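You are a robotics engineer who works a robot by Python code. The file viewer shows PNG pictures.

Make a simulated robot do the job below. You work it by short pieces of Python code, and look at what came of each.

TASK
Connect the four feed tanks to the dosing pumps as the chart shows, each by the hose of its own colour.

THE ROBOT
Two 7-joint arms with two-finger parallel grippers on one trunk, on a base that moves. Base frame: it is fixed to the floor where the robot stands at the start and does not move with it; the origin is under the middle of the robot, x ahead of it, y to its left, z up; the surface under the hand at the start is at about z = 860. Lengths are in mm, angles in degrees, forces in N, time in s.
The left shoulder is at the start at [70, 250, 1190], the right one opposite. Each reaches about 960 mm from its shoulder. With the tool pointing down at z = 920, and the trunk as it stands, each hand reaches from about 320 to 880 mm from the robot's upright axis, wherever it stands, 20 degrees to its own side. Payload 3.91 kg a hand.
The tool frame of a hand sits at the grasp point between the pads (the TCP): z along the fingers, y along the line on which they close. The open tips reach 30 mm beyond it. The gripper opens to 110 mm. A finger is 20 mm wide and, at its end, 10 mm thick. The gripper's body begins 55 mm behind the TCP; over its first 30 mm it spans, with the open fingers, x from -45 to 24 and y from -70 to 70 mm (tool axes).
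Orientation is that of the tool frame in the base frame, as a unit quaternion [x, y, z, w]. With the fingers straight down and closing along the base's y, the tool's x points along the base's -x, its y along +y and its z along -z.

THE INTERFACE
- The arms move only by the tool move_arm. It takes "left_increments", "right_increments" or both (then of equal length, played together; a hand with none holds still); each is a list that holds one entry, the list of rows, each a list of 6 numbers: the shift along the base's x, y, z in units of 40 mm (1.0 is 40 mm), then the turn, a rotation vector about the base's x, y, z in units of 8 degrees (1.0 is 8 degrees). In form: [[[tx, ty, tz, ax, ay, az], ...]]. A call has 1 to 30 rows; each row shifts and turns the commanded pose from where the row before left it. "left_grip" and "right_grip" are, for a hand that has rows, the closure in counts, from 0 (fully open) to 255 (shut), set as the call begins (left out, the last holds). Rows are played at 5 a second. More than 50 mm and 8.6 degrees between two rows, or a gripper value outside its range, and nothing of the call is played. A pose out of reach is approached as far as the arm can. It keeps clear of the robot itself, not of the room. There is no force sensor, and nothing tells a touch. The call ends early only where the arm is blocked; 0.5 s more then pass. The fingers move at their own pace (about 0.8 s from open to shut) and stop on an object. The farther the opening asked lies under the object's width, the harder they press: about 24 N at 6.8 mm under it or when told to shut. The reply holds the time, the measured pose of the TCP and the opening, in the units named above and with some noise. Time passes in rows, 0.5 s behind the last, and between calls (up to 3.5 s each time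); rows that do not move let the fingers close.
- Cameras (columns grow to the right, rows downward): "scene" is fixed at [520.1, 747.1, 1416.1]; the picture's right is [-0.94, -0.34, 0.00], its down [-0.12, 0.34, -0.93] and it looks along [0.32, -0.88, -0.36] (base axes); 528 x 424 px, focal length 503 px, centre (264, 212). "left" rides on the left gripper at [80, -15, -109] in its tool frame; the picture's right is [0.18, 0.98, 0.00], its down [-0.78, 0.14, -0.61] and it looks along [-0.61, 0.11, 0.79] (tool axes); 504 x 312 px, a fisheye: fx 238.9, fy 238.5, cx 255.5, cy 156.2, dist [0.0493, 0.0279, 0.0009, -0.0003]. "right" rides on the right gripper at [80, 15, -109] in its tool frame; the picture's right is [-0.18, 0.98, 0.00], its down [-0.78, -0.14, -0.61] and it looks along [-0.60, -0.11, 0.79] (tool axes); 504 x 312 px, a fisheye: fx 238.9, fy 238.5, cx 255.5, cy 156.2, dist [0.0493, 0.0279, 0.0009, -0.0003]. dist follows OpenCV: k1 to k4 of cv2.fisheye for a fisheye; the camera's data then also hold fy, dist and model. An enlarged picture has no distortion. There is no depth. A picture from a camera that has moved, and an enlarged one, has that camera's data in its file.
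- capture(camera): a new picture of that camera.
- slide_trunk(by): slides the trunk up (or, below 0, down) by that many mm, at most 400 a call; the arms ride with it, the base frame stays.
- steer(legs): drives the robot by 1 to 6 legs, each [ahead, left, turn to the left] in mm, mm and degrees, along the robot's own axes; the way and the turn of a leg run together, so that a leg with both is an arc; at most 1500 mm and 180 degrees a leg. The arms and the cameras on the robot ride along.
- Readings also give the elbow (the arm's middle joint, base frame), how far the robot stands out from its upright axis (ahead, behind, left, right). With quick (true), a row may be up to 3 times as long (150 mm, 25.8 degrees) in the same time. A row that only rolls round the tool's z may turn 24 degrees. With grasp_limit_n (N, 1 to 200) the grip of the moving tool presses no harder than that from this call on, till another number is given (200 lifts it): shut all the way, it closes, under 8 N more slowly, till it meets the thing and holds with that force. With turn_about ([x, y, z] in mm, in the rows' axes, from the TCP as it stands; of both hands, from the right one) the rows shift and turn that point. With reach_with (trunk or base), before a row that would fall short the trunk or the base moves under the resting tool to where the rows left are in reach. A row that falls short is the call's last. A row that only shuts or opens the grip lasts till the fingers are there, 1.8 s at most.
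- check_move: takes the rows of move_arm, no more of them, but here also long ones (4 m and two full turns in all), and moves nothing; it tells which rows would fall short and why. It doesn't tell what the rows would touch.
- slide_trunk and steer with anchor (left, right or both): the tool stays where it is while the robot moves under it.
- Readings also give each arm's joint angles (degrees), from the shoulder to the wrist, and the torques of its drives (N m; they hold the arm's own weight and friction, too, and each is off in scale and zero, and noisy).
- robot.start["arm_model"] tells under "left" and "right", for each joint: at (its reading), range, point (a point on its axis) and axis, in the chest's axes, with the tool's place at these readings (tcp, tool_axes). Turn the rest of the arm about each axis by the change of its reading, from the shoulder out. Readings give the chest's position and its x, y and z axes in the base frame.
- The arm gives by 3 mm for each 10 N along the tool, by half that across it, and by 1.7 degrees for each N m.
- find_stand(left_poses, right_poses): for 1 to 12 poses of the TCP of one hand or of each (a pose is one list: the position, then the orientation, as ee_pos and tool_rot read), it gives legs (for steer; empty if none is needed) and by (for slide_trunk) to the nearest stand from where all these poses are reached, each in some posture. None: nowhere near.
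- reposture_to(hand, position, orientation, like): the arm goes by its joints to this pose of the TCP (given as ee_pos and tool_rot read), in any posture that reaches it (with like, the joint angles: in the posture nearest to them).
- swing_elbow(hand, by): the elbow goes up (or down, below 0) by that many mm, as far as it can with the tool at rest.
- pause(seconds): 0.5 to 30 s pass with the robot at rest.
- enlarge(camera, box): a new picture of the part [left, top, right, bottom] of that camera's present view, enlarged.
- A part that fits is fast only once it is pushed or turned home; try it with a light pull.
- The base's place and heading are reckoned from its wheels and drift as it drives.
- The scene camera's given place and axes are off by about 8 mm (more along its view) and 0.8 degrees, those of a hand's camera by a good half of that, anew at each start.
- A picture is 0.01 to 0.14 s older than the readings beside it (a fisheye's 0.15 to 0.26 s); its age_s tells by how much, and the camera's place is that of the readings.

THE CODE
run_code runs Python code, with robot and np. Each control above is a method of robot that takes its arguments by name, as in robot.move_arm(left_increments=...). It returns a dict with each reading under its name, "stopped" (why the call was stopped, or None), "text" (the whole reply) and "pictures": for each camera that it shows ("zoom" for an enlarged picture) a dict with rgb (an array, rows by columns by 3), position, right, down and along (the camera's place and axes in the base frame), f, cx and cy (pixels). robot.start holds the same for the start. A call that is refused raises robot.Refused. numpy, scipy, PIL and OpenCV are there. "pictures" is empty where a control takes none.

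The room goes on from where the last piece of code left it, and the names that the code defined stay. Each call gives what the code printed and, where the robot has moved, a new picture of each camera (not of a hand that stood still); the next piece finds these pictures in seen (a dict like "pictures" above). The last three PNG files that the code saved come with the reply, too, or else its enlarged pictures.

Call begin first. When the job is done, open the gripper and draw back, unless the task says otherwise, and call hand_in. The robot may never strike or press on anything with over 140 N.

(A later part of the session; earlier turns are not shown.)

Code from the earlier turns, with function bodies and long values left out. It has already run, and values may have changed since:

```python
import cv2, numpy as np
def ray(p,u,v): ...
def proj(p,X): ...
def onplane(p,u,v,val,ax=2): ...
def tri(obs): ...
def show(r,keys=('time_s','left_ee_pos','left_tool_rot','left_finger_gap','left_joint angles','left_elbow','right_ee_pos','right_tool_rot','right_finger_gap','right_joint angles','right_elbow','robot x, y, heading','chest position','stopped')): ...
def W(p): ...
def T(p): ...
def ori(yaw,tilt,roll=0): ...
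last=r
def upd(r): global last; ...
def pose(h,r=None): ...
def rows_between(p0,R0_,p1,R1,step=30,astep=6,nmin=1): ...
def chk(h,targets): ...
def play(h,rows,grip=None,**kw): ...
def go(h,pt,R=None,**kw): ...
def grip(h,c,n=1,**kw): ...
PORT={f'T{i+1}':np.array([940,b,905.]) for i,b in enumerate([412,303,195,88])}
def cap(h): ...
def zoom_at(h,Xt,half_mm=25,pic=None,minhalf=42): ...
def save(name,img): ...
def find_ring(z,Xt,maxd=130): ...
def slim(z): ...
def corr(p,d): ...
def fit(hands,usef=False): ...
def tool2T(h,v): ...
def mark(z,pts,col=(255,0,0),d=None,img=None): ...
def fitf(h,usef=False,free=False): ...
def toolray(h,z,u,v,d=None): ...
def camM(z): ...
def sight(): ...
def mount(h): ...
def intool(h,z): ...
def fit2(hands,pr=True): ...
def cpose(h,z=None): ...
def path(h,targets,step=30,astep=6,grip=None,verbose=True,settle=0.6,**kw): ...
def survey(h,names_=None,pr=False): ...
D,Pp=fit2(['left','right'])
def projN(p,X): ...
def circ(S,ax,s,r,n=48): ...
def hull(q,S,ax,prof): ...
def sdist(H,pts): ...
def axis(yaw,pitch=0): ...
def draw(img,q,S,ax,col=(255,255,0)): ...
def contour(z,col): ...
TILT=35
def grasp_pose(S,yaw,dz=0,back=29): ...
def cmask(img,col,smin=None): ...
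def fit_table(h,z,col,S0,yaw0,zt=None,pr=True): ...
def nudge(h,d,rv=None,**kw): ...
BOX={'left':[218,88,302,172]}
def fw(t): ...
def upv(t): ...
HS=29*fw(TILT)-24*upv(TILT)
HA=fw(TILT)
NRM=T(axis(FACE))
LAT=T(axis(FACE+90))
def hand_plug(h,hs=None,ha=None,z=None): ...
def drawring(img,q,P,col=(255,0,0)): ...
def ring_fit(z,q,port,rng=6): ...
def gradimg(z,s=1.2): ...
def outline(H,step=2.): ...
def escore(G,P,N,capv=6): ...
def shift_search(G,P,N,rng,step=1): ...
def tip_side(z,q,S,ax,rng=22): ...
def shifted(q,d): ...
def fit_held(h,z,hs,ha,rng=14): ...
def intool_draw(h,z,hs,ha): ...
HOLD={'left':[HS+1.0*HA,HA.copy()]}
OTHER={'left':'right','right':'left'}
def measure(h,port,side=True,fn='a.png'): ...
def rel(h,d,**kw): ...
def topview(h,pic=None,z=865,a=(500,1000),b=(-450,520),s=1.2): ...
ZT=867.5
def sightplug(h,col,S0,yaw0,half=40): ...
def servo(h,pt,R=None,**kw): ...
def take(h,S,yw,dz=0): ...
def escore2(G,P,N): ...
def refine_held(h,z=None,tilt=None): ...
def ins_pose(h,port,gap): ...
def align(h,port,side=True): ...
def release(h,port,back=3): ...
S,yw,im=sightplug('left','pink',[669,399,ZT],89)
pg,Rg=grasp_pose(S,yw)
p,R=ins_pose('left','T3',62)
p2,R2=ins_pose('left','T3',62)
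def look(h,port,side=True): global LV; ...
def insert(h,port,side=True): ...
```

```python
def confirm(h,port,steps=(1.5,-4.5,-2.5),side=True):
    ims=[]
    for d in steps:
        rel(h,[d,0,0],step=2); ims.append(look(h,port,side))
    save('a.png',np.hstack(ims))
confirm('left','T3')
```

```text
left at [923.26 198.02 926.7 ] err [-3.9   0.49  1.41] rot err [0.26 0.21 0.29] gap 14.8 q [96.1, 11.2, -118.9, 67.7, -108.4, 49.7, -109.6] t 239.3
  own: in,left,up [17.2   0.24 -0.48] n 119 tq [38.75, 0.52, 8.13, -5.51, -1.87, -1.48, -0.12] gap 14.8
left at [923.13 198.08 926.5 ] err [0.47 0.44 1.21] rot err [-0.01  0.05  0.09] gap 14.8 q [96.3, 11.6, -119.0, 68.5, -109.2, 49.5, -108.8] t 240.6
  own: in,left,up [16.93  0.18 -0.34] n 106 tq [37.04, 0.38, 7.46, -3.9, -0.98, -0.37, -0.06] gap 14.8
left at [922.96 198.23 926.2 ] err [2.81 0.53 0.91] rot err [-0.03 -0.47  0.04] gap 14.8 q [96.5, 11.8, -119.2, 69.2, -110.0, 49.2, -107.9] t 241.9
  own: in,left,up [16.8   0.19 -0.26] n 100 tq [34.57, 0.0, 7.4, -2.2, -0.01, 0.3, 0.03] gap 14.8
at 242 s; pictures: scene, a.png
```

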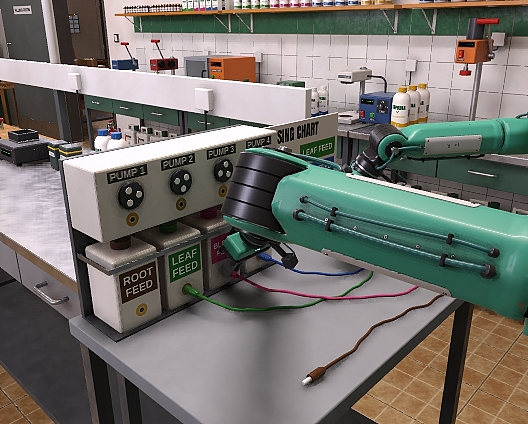

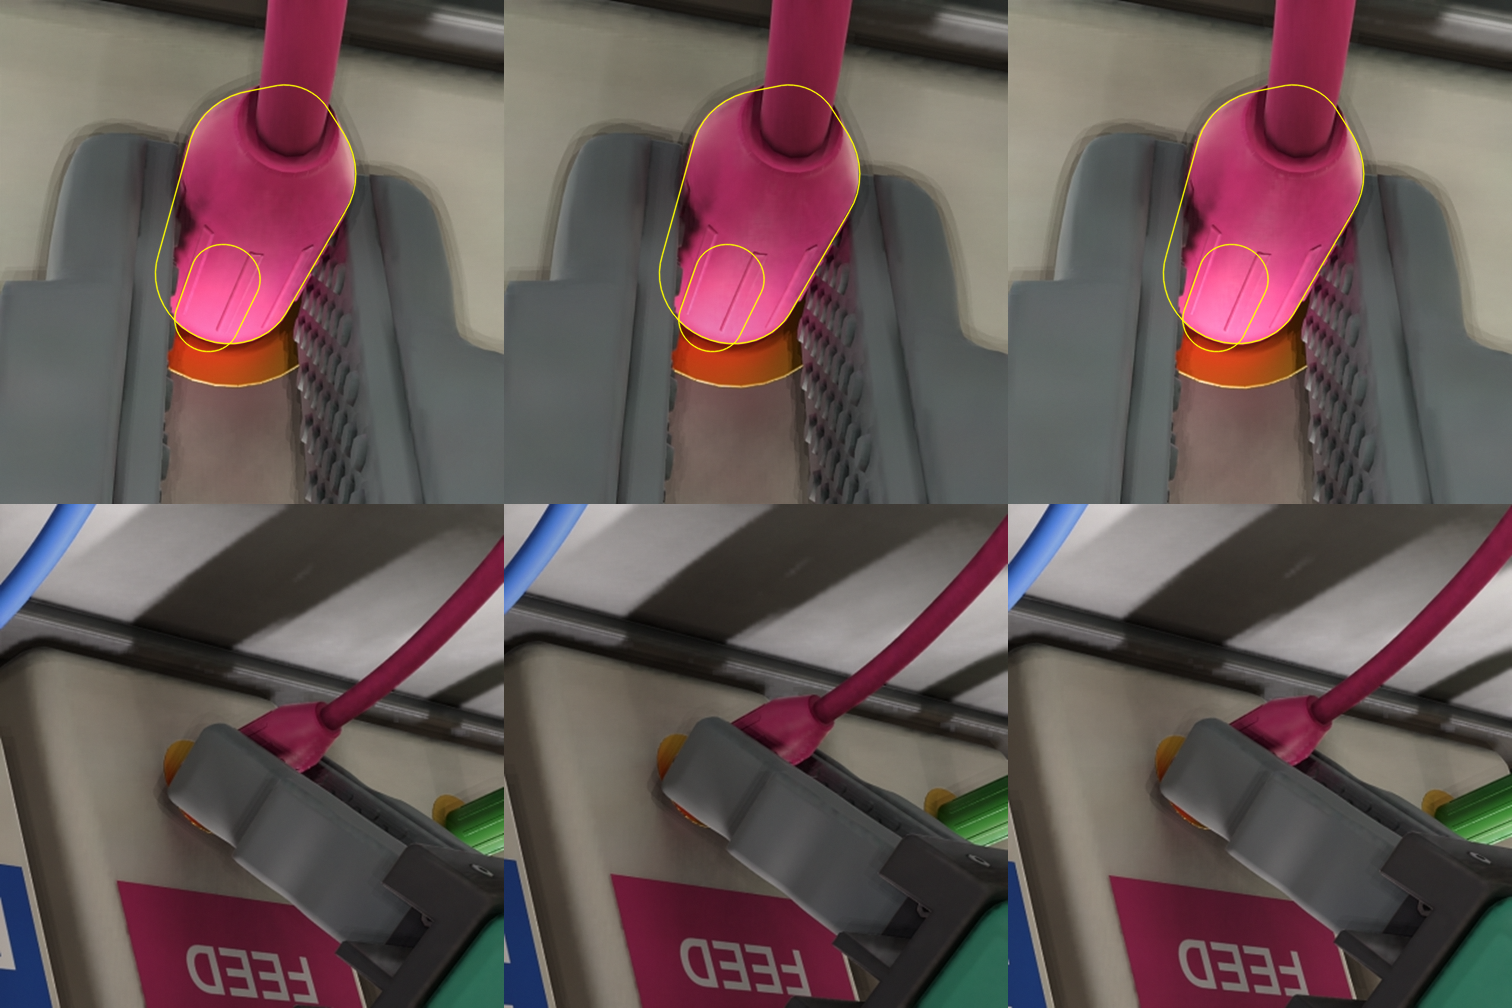

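```python
a=release('left','T3',2.3); b=zoom_at('right',PORT['T3']-15*NRM,half_mm=25)['rgb']
go('right',[660,-100,1150],ori(5,-5),grip=255)
go('left',[640,320,1000],ori(15,0),grip=150)
S,yw,im=sightplug('left','brown',[614,333,ZT],90)
save('b.png',np.hstack([a,b,im])); save('a.png',topview('right'))
```

```text
left gap 38.8
left at [ 844.79  200.68 1015.6 ] err [2.32 1.15 0.31] rot err [ 0.03 -0.2   0.08] gap 38.8 q [107.4, 18.6, -117.7, 89.4, -109.6, 57.6, -99.6] t 249.2
right at [ 660.93 -105.56 1150.3 ] err [ 0.93 -5.56  0.3 ] rot err [-0.14  0.07  0.12] gap 0.0 q [106.8, 49.0, -89.6, 103.9, -72.2, 103.1, -128.4] t 252.1
left at [ 639.19  323.88 1000.7 ] err [-0.81  3.88  0.7 ] rot err [-0.22 -0.43  0.38] gap 45.6 q [111.7, 41.0, -117.2, 114.4, -80.3, 71.9, -96.3] t 254.9
brown shoulder [614.3  332.88 867.5 ] yaw 85.6 n 468 mean -0.89 rms 1.04
at 255 s; pictures: scene, right, left, b.png, a.png
```

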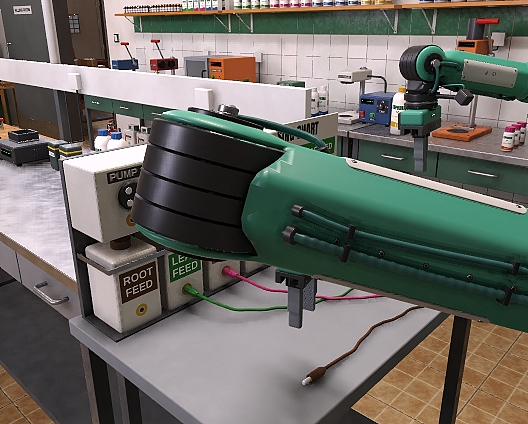

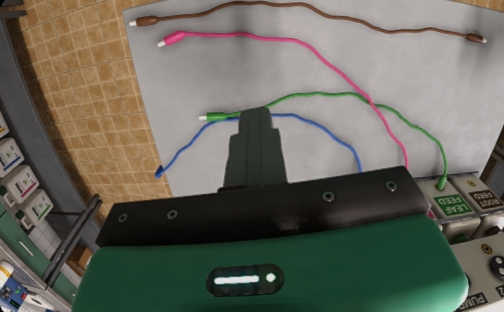

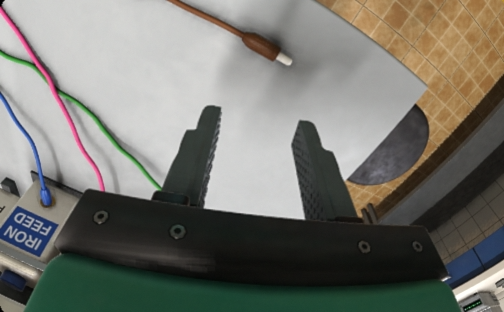

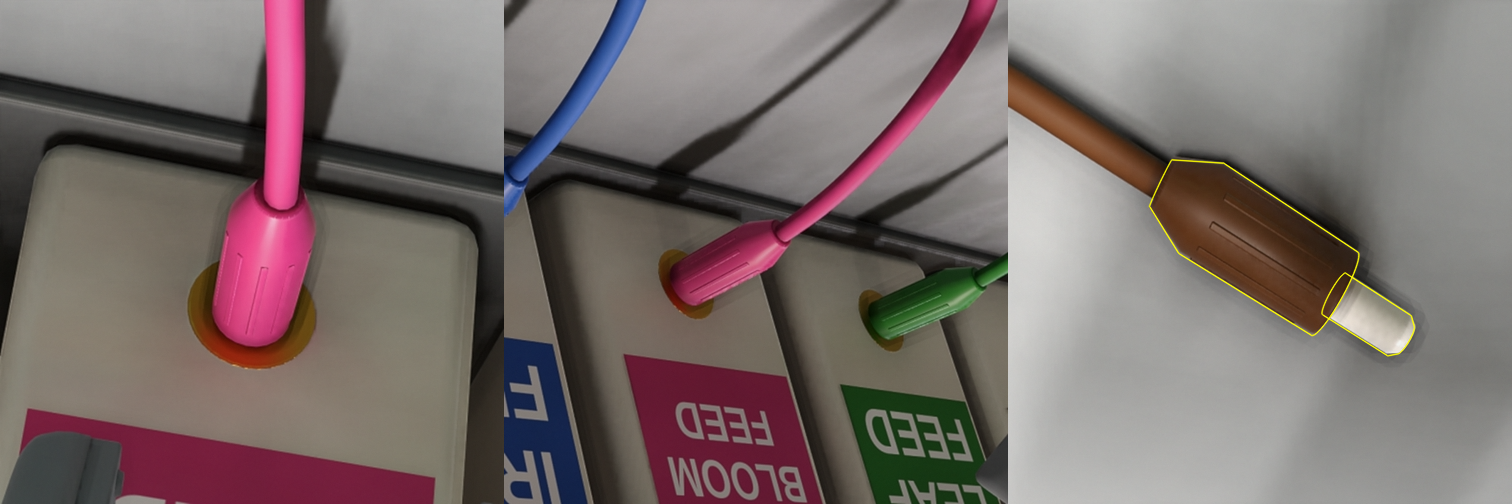

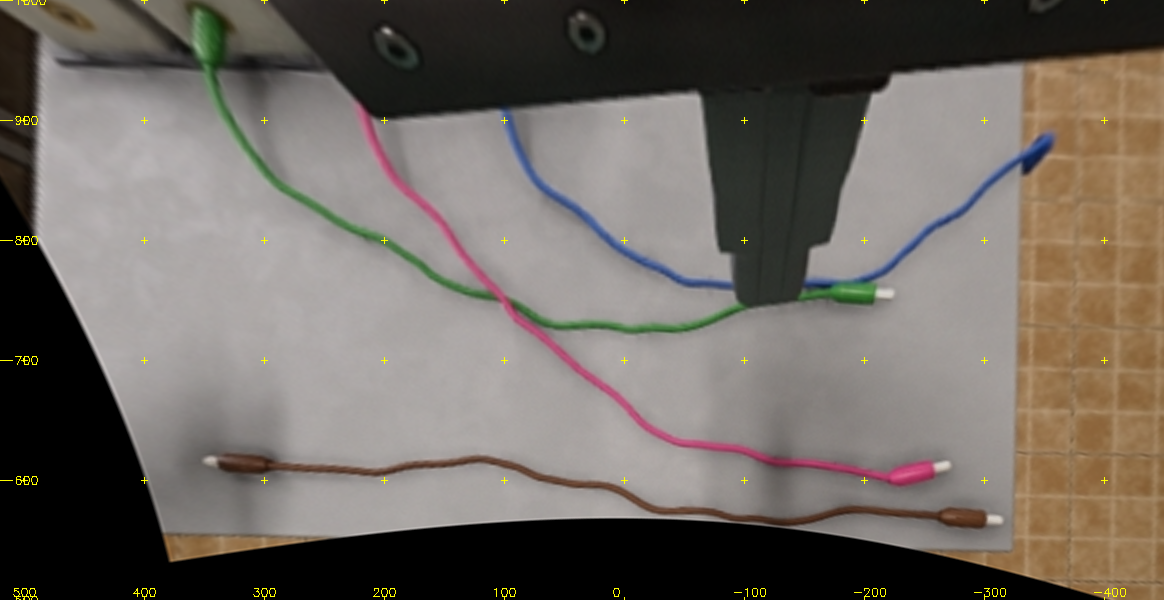

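```python
pg,Rg=grasp_pose(S,yw)
print(chk('left',[(pg+[0,0,70],Rg),(pg,Rg),([640,470,940],ori(75,TILT)),([780,480,960],ori(35,TILT)),([865,421,930],ori(0,TILT))]))
path('left',[(pg+[0,0,70],Rg),(pg+[0,0,25],Rg)],step=20)
take('left',S+0.7*T(axis(yw))*-1,yw,dz=-0.7)
```

```text
every row is in reach
left at [614.61 304.48 918.7 ] err [2.55 0.52 2.2 ] rot err [ 0.25 -0.07  0.24] gap 45.6 q [106.9, 16.0, -129.0, 110.2, -89.0, 87.9, -5.7] t 259.2
left at [612.58 305.84 898.1 ] err [2.92 3.26 0.44] rot err [ 0.25 -0.07  0.24] gap 45.6 q [104.8, 15.3, -129.9, 109.5, -90.7, 86.9, -4.6] t 260.7
left at [610.23 301.94 891.2 ] err [1.15 1.34 1.28] rot err [ 0.25 -0.07  0.24] gap 45.6 q [104.0, 14.9, -130.0, 109.1, -91.1, 86.7, -4.2] t 262.1
at grasp, off by [-1.56 -1.24  0.86]
left gap 14.8
left at [611.8  301.47 921.9 ] err [2.72 0.87 1.98] rot err [0.34 0.   0.33] gap 14.8 q [106.9, 15.9, -128.3, 110.5, -88.7, 88.6, -5.4] t 265.6
held shift px 3.0 6.0 mm [-0.35  0.38 -0.51]
held at 29.0 0.3790275419690702 -23.38262638093605
at 266 s; pictures: scene, left, a.png
```

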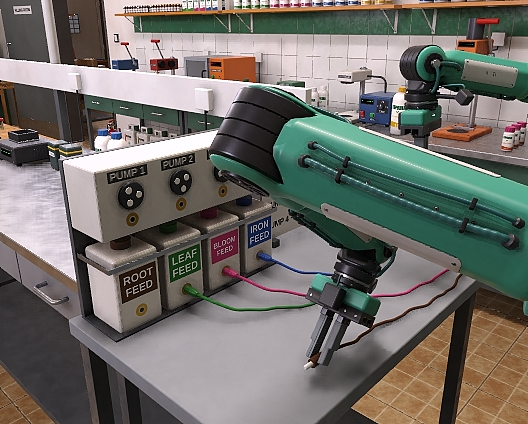

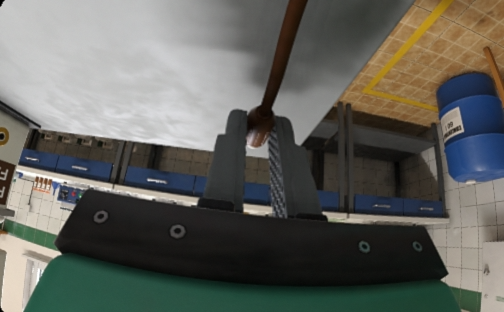

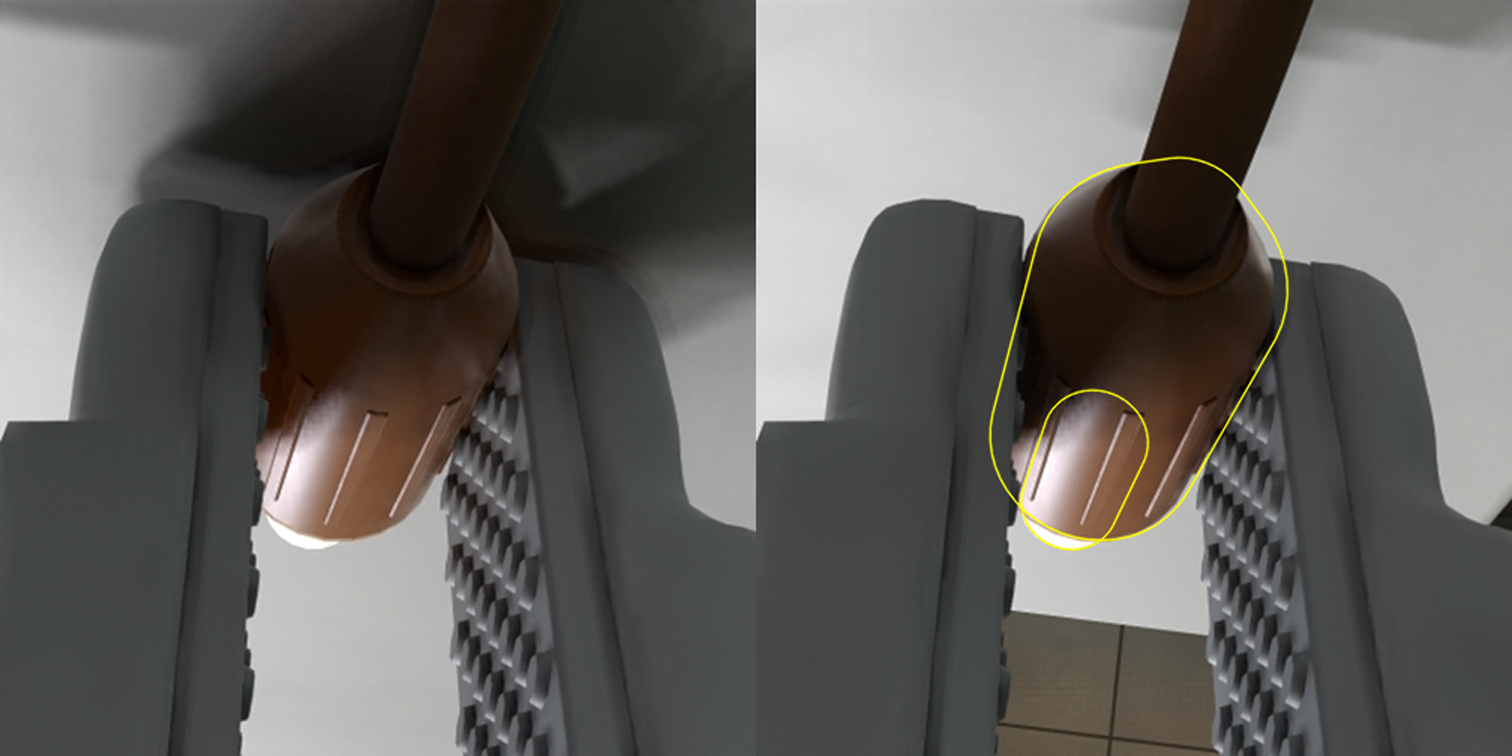

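```python
HOLD['left'][0]=HS+2*HA
p,R=ins_pose('left','T1',62)
path('left',[([630,440,935],ori(78,TILT)),([760,460,950],ori(38,TILT)),([835,430,945],ori(10,TILT)),(p+[0,0,4],R)],step=15,astep=5)
go('right',[835,150,1010],ori(45,35),grip=255)
z1=robot.enlarge(camera='left',box=BOX['left'])['pictures']['zoom']; HOLD['left'][0]=fit_held('left',z1,*HOLD['left'])
save('b.png',cv2.resize(refine_held('left'),None,fx=1.5,fy=1.5,interpolation=cv2.INTER_CUBIC))
p2,R2=ins_pose('left','T1',62); go('left',p2+[0,0,4],R2)
m=measure('left','T1')
```

```text
left at [866.34 422.75 930.  ] err [2.94 1.7  1.42] rot err [-0.17 -0.24  0.41] gap 14.8 q [100.2, 41.3, -121.8, 89.9, -116.7, 43.8, -114.9] t 272.7
right at [ 833.86  146.56 1011.2 ] err [-1.14 -3.44  1.2 ] rot err [-0.25  0.03 -0.35] gap 0.0 q [87.1, 24.0, -89.9, 86.3, -105.0, 55.6, -158.6] t 276.4
held shift px 3.0 0.0 mm [0.03 0.32 0.04]
refine [-0.08  0.33  0.33 -0.96] -> held fwd 31.0 side 0.34 up -24.0 yaw 0.3 pitch -1.0
left at [865.56 421.16 928.9 ] err [2.56 0.25 0.84] rot err [-0.35 -0.12 -0.12] gap 14.8 q [100.0, 41.6, -122.2, 90.4, -118.8, 42.6, -113.7] t 278.2
own view: tip - port (in, left, up) [-42.33   1.53   3.77] n 270 axis [ 1.   -0.02  0.  ]
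both views: [-43.2    1.47   4.17] resid px [array([0.1, 0.7]), array([-0. , -0.3])] n 129
at 278 s; pictures: scene, right, left, b.png, a.png
```

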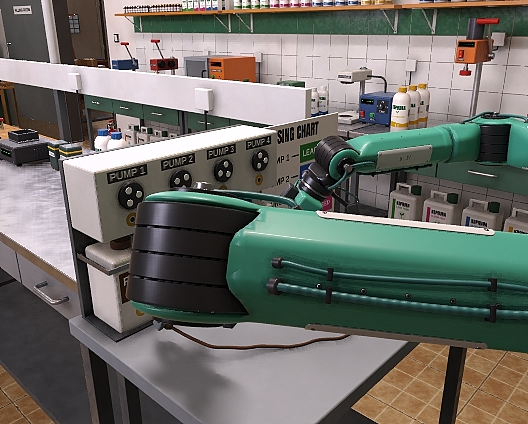

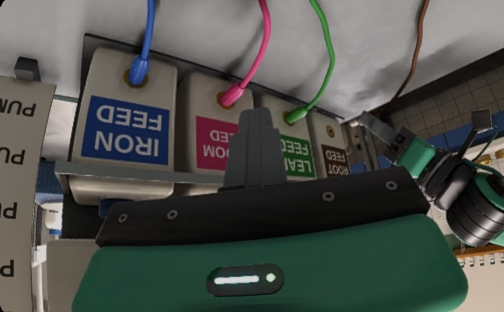

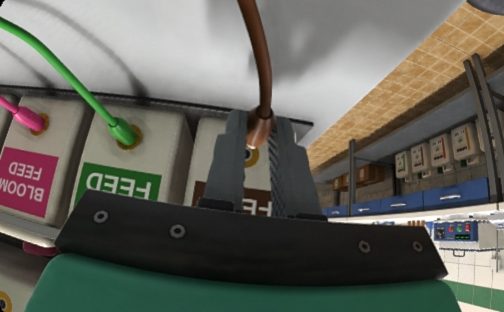

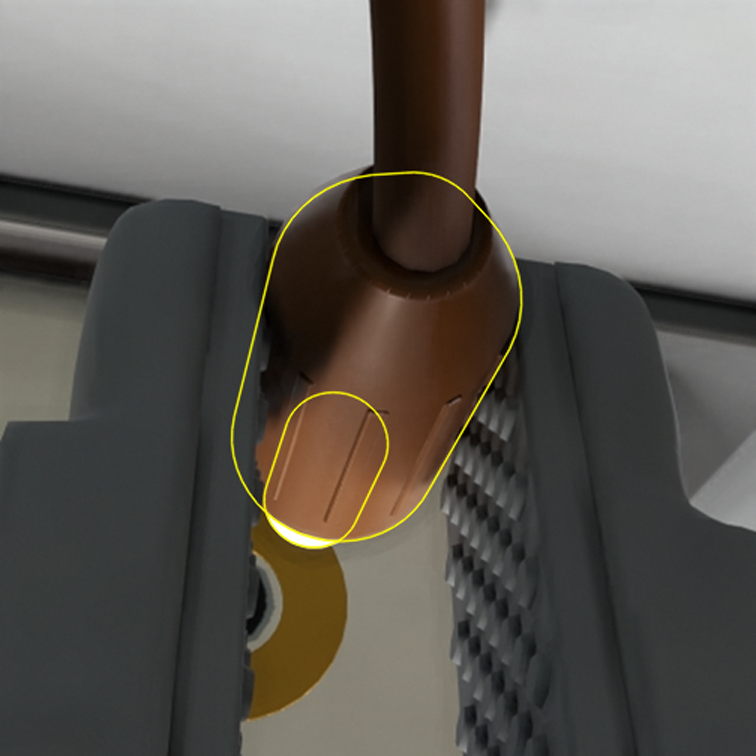

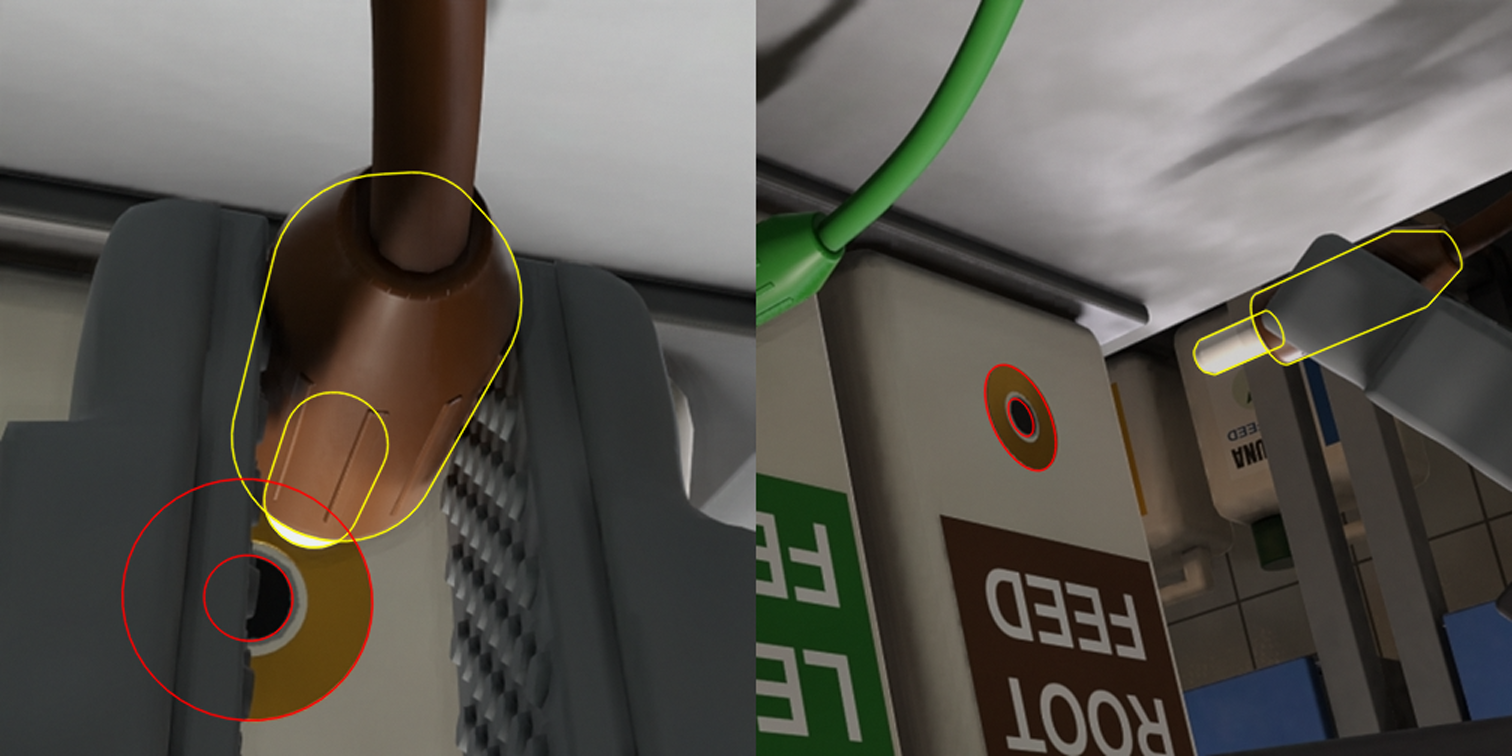

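```python
insert('left','T1')
```

```text
own view: tip - port (in, left, up) [-42.33   1.53   3.78] n 269 axis [ 1.   -0.02  0.  ]
both views: [-43.2    1.48   4.17] resid px [array([0.1, 0.7]), array([-0. , -0.3])] n 128
own view: tip - port (in, left, up) [-10.67   1.07   0.26] n 268 axis [ 1.   -0.02  0.  ]
both views: [-10.7    1.07   0.31] resid px [array([0. , 0.3]), array([-0. , -0.1])] n 133
own view: tip - port (in, left, up) [-2.72 -0.53 -0.41] n 254 axis [ 1.   -0.02  0.  ]
both views: [-2.65 -0.54 -0.5 ] resid px [array([-0. , -0.5]), array([0. , 0.2])] n 124
left at [913.52 419.54 924.5 ] err [1.54 2.07 0.66] rot err [-0.3   0.03  0.04] gap 14.8 q [97.6, 36.6, -120.1, 79.5, -111.5, 41.0, -122.1] t 283.6
  own: in,left,up [ 5.85  0.21 -0.6 ] n 244 tq [33.08, -2.61, 9.02, -2.27, -0.52, -0.98, 0.0] gap 14.8
left at [920.13 417.69 923.6 ] err [-2.85  0.47 -0.24] rot err [-0.13  0.54 -0.01] gap 14.8 q [97.0, 35.5, -119.7, 76.9, -109.1, 40.9, -124.7] t 285.7
  own: in,left,up [11.03 -0.36  0.28] n 252 tq [35.62, -3.48, 10.01, -3.96, -1.37, -1.77, -0.07] gap 14.8
left at [923.48 419.83 924.2 ] err [-2.49  2.69  0.36] rot err [-0.16  0.31  0.22] gap 14.8 q [96.9, 35.1, -119.6, 76.2, -108.9, 40.8, -125.0] t 286.9
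  own: in,left,up [15.92 -0.43 -0.03] n 264 tq [34.39, -3.9, 9.43, -3.62, -0.98, -1.72, -0.06] gap 14.8
at 287 s; pictures: scene, left, b.png, a.png
```

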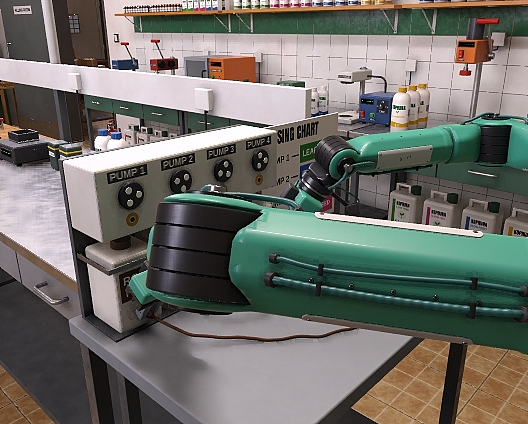

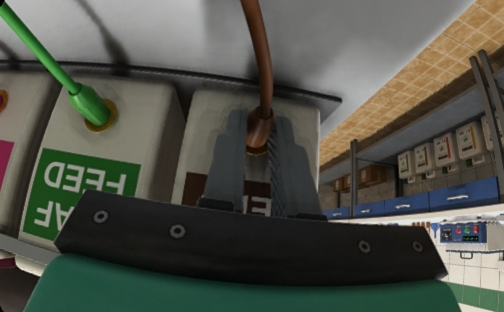

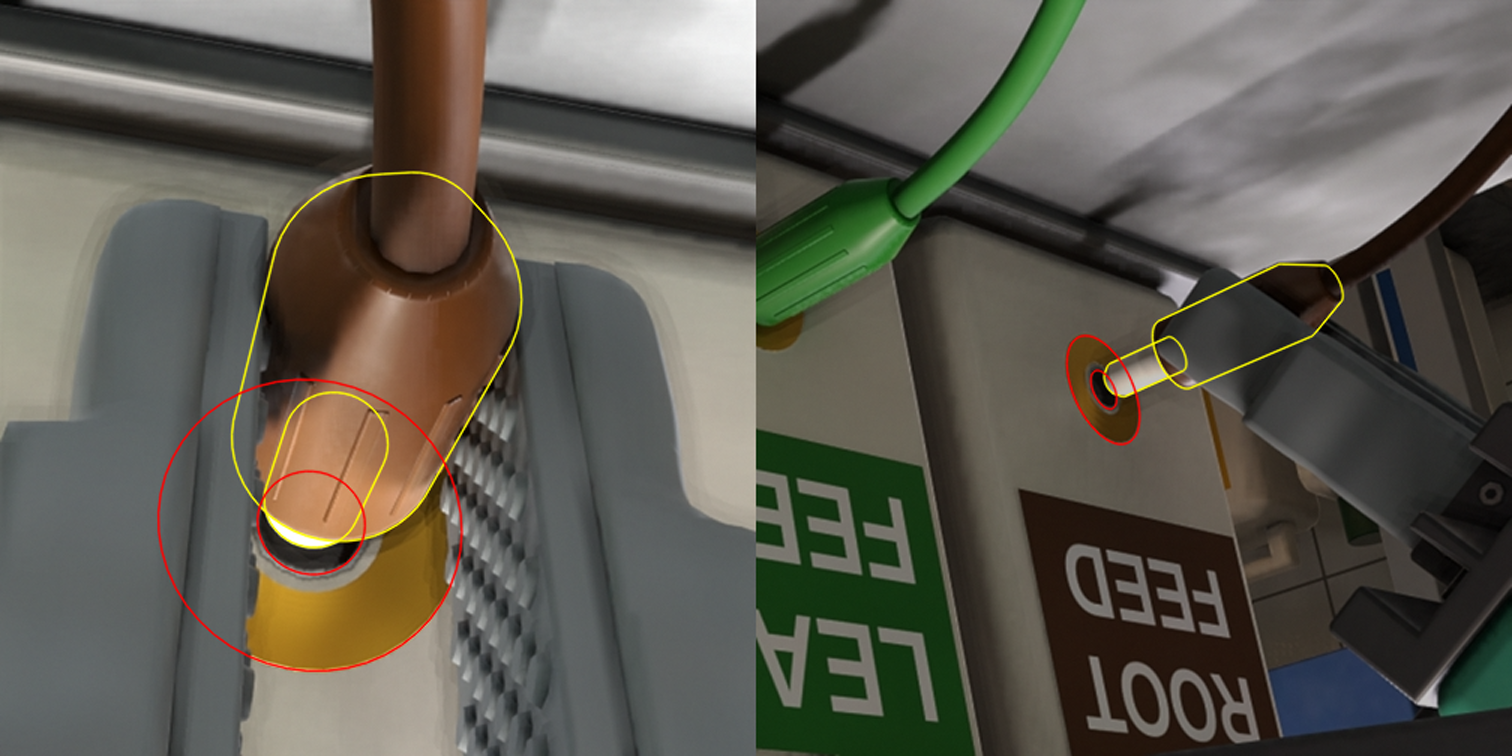

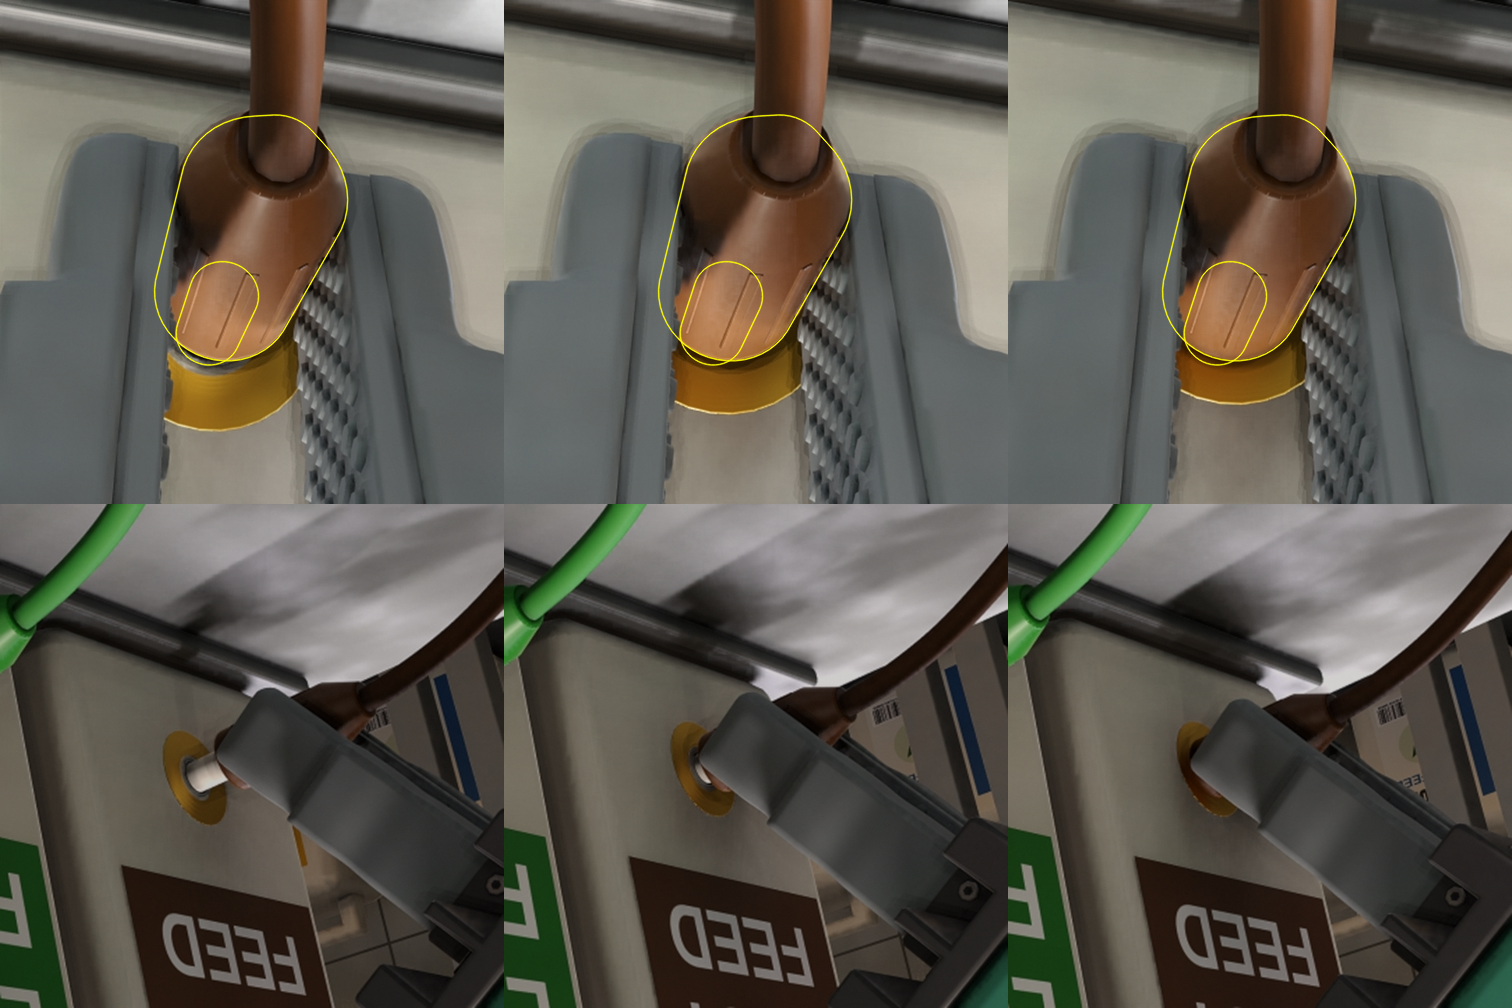

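```python
confirm('left','T1')
```

```text
left at [923.8  419.85 924.3 ] err [-3.68  2.74  0.46] rot err [-0.07  0.44  0.25] gap 14.8 q [96.8, 35.0, -119.5, 75.8, -108.4, 40.9, -125.5] t 288.0
  own: in,left,up [15.04 -0.39  0.18] n 291 tq [35.98, -4.1, 10.29, -3.65, -1.34, -2.13, -0.09] gap 14.8
left at [923.48 419.83 923.9 ] err [0.5  2.62 0.06] rot err [-0.1  -0.04  0.22] gap 14.8 q [96.9, 35.4, -119.6, 76.7, -110.0, 40.6, -124.1] t 289.4
  own: in,left,up [15.39 -0.24  0.15] n 219 tq [31.03, -3.41, 7.58, -1.4, -0.09, -0.88, -0.02] gap 14.8
left at [923.32 419.98 923.7 ] err [ 2.84  2.71 -0.14] rot err [-0.27 -0.33  0.14] gap 14.8 q [97.0, 35.6, -119.6, 77.1, -110.6, 40.4, -123.5] t 290.6
  own: in,left,up [14.69 -0.5   0.38] n 264 tq [29.36, -2.25, 7.63, -0.82, 0.3, -0.08, -0.04] gap 14.8
at 291 s; pictures: scene, a.png
```

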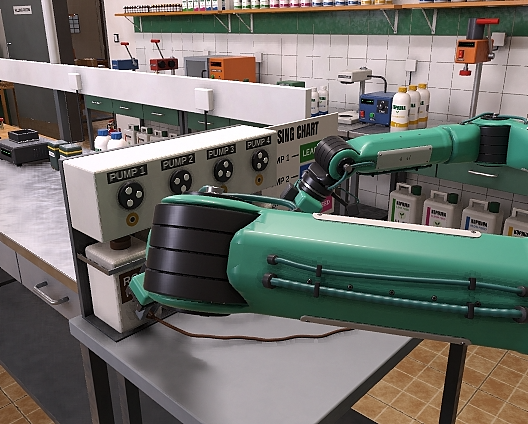

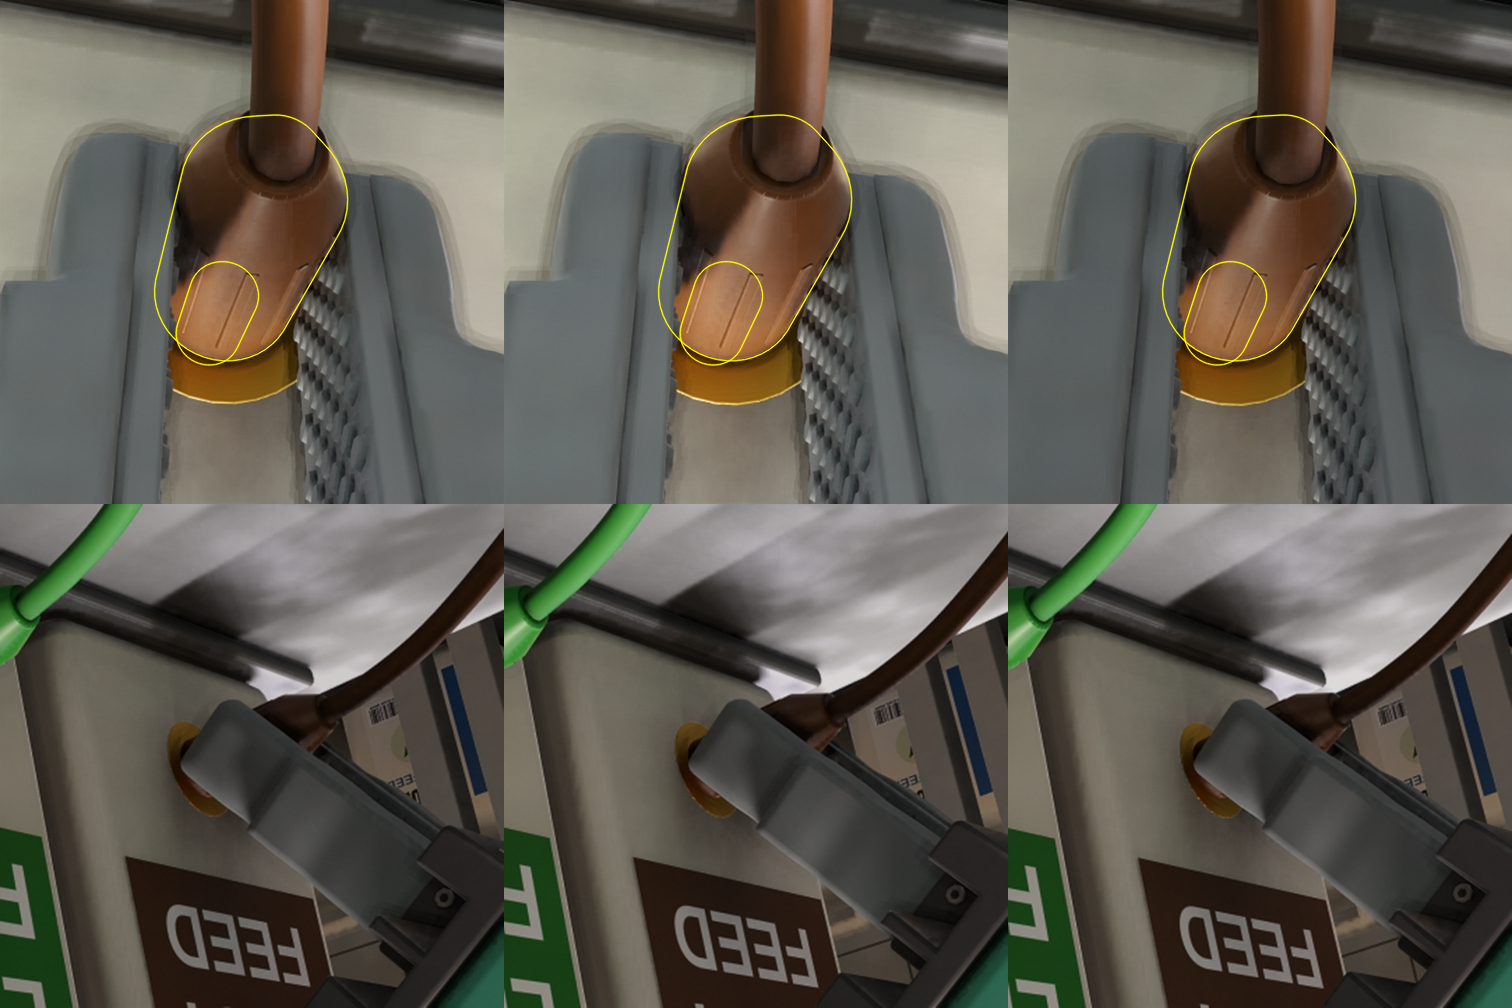

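```python
a=release('left','T1',2.3); b=zoom_at('right',PORT['T1']-15*NRM,half_mm=25)['rgb']
go('left',[720,480,1130],ori(-10,20))
go('right',[640,0,1150],ori(5,-5),grip=255)
save('b.png',np.hstack([a,b])); save('a.png',topview('right'))
```

```text
left gap 38.7
left at [ 846.34  419.89 1014.3 ] err [3.54 0.78 0.46] rot err [-0.3   0.03  0.04] gap 38.7 q [109.1, 45.2, -119.9, 96.9, -110.6, 50.2, -119.0] t 298.2
left at [ 723.02  484.7  1131.  ] err [3.02 4.7  1.  ] rot err [-0.28 -0.44  0.1 ] gap 38.7 q [125.5, 60.1, -116.9, 107.5, -84.3, 72.3, -144.5] t 300.4
right at [ 640.47   -3.72 1151.  ] err [ 0.47 -3.72  1.  ] rot err [-0.17  0.18  0.01] gap 0.0 q [106.2, 38.1, -87.4, 105.3, -69.8, 101.1, -115.9] t 303.4
at 303 s; pictures: scene, right, left, b.png, a.png
```

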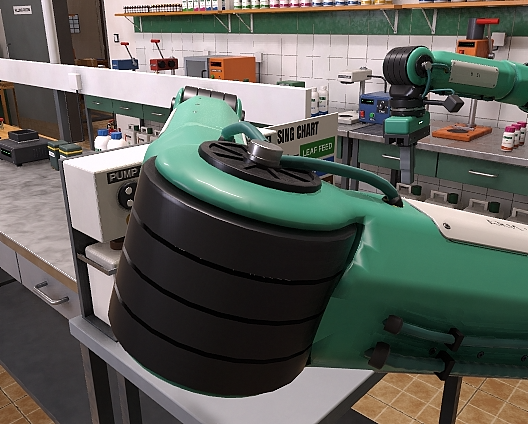

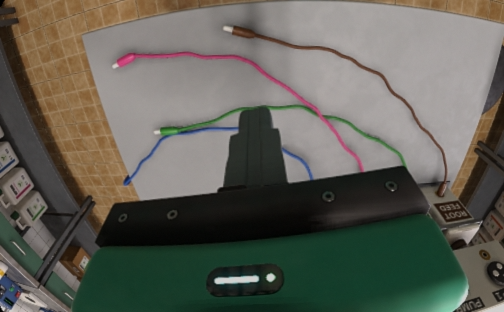

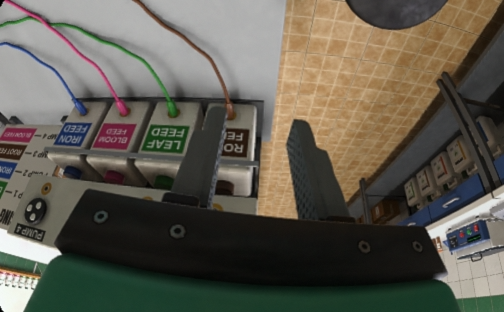

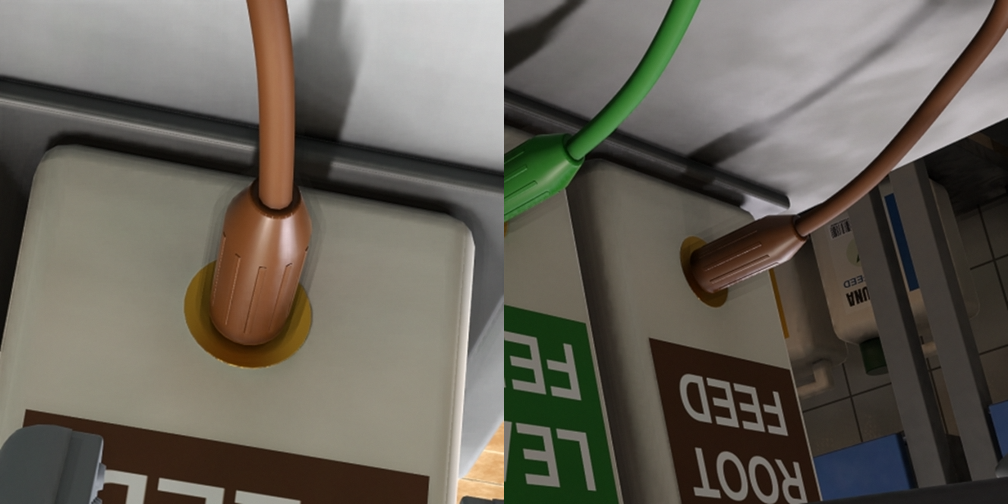

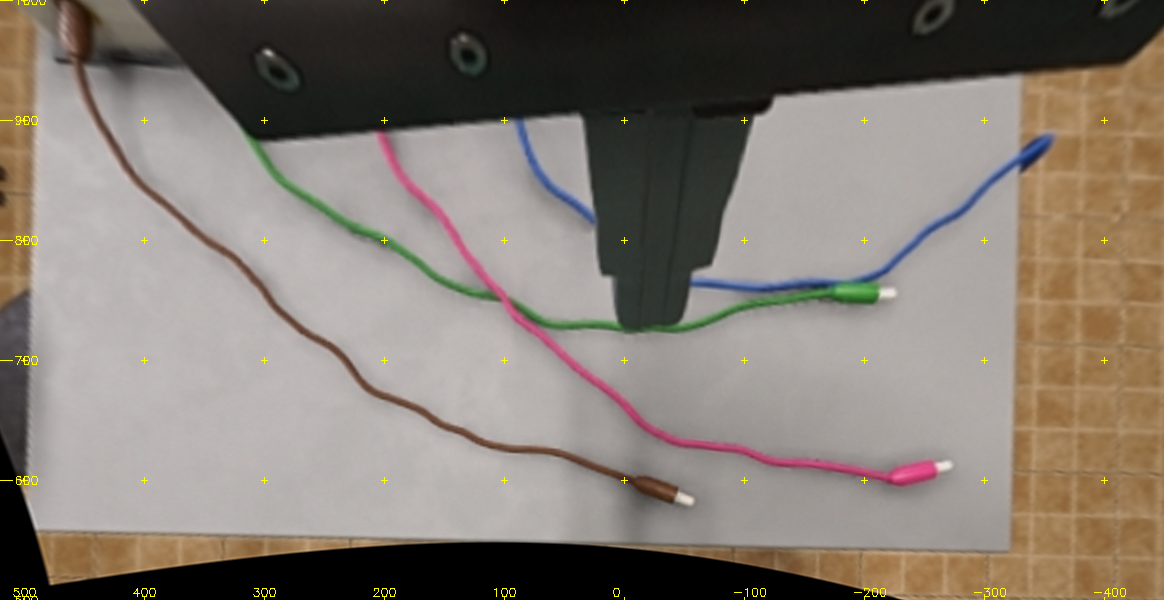

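```python
go('left',[720,400,1130],ori(-10,25))
print(chk('right',[([835,-298,980],ori(-55,0)),([835,-298,890],ori(-55,0)),([825,-190,950],ori(-55,0)),([870,-255,891],ori(-55,35))]))
go('right',[800,-260,1010],ori(-30,0),grip=180)
z1=zoom_at('right',[845,-320,850],half_mm=80)
go('right',[835,-298,960],ori(-55,0))
z2=zoom_at('right',[845,-320,850],half_mm=70)
save('a.png',np.hstack([z1['rgb'],z2['rgb']])); save('b.png',topview('right',z2,z=863,a=(760,920),b=(-400,-220),s=4))
```

```text
left at [ 723.1   400.22 1131.3 ] err [3.1  0.22 1.3 ] rot err [-0.19 -0.17  0.3 ] gap 38.7 q [124.8, 52.5, -115.6, 112.2, -88.9, 67.8, -130.9] t 305.1
every row is in reach
right at [ 801.27 -264.95 1011.9 ] err [ 1.27 -4.95  1.9 ] rot err [-0.09  0.35 -0.08] gap 32.1 q [94.8, 51.0, -95.6, 76.3, -86.7, 89.1, -125.1] t 308.6
right at [ 832.76 -302.88  960.9 ] err [-2.24 -4.88  0.9 ] rot err [-0.19  0.18  0.22] gap 32.1 q [90.0, 47.9, -96.0, 64.6, -87.5, 84.5, -108.7] t 310.7
at 311 s; pictures: scene, right, left, a.png, b.png
```

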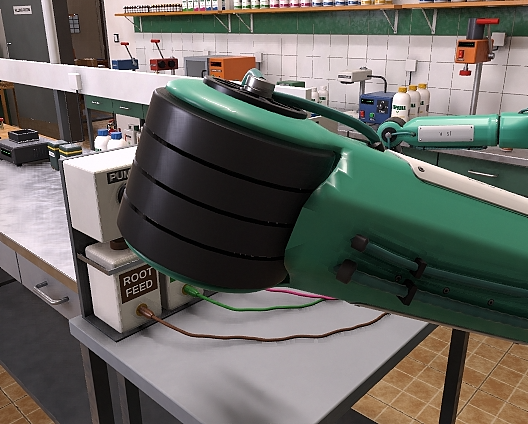

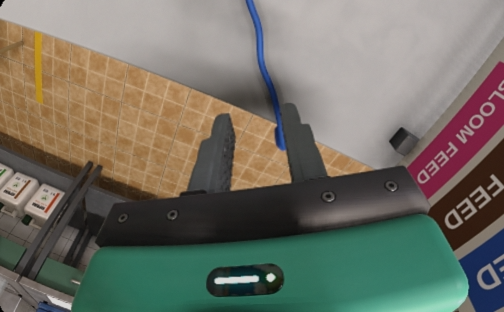

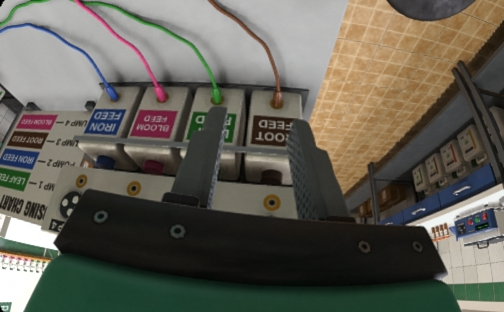

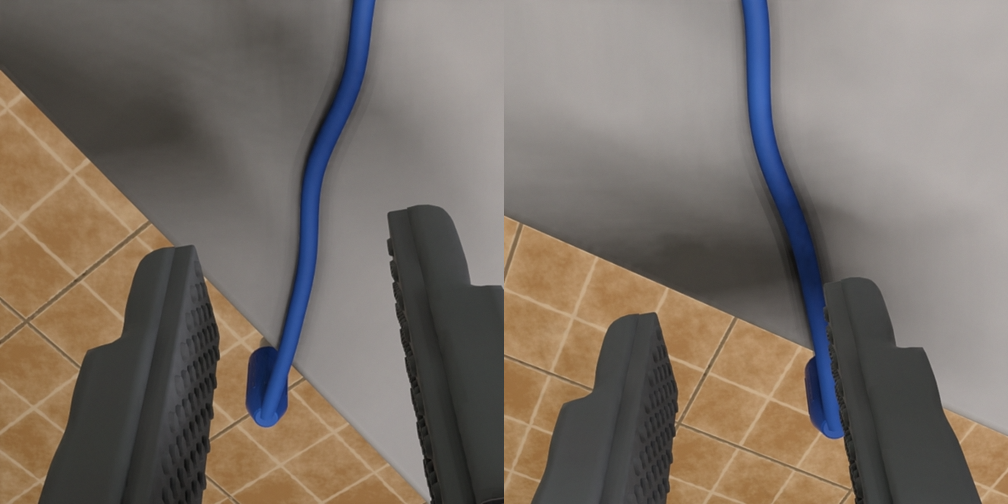

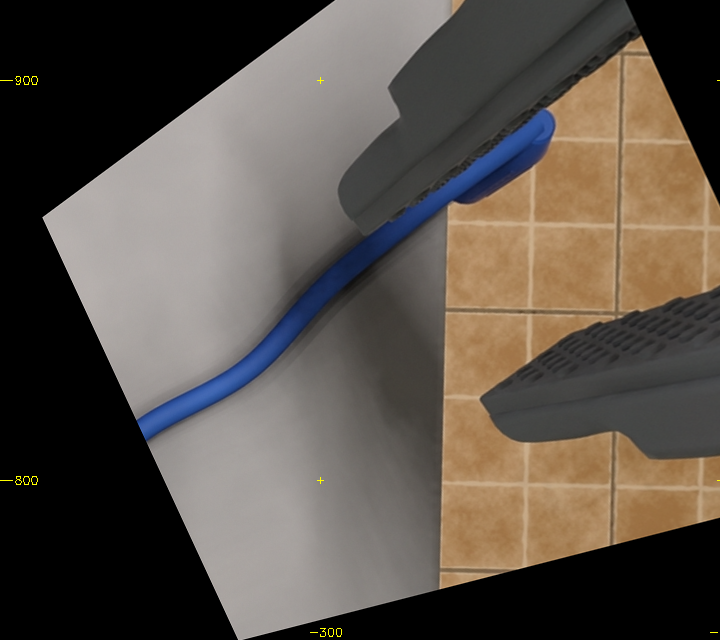

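```python
servo('right',[849,-304,905],ori(-48,0),step=12)
z=zoom_at('right',[849,-304,863],half_mm=30)
servo('right',[849,-304,890],step=5)
z2=zoom_at('right',[849,-304,863],half_mm=30)
grip('right',255,n=6,grasp_limit_n=12); upd(robot.pause(seconds=0.6))
z3=zoom_at('right',[849,-304,863],half_mm=30)
save('a.png',np.hstack([z['rgb'],z2['rgb'],z3['rgb']]))
```

```text
right at [ 851.73 -303.21  906.2 ] err [ 0.37 -4.2   1.85] rot err [0.   0.   0.03] gap 32.1 q [85.0, 43.9, -96.0, 57.2, -88.0, 79.9, -118.9] t 312.8
right at [ 848.92 -304.82  890.  ] err [ 0.16 -5.38  1.7 ] rot err [0.   0.   0.03] gap 32.1 q [83.6, 43.8, -96.1, 57.0, -88.2, 78.5, -119.0] t 314.5
right gap 5.5
at 318 s; pictures: scene, right, a.png
```

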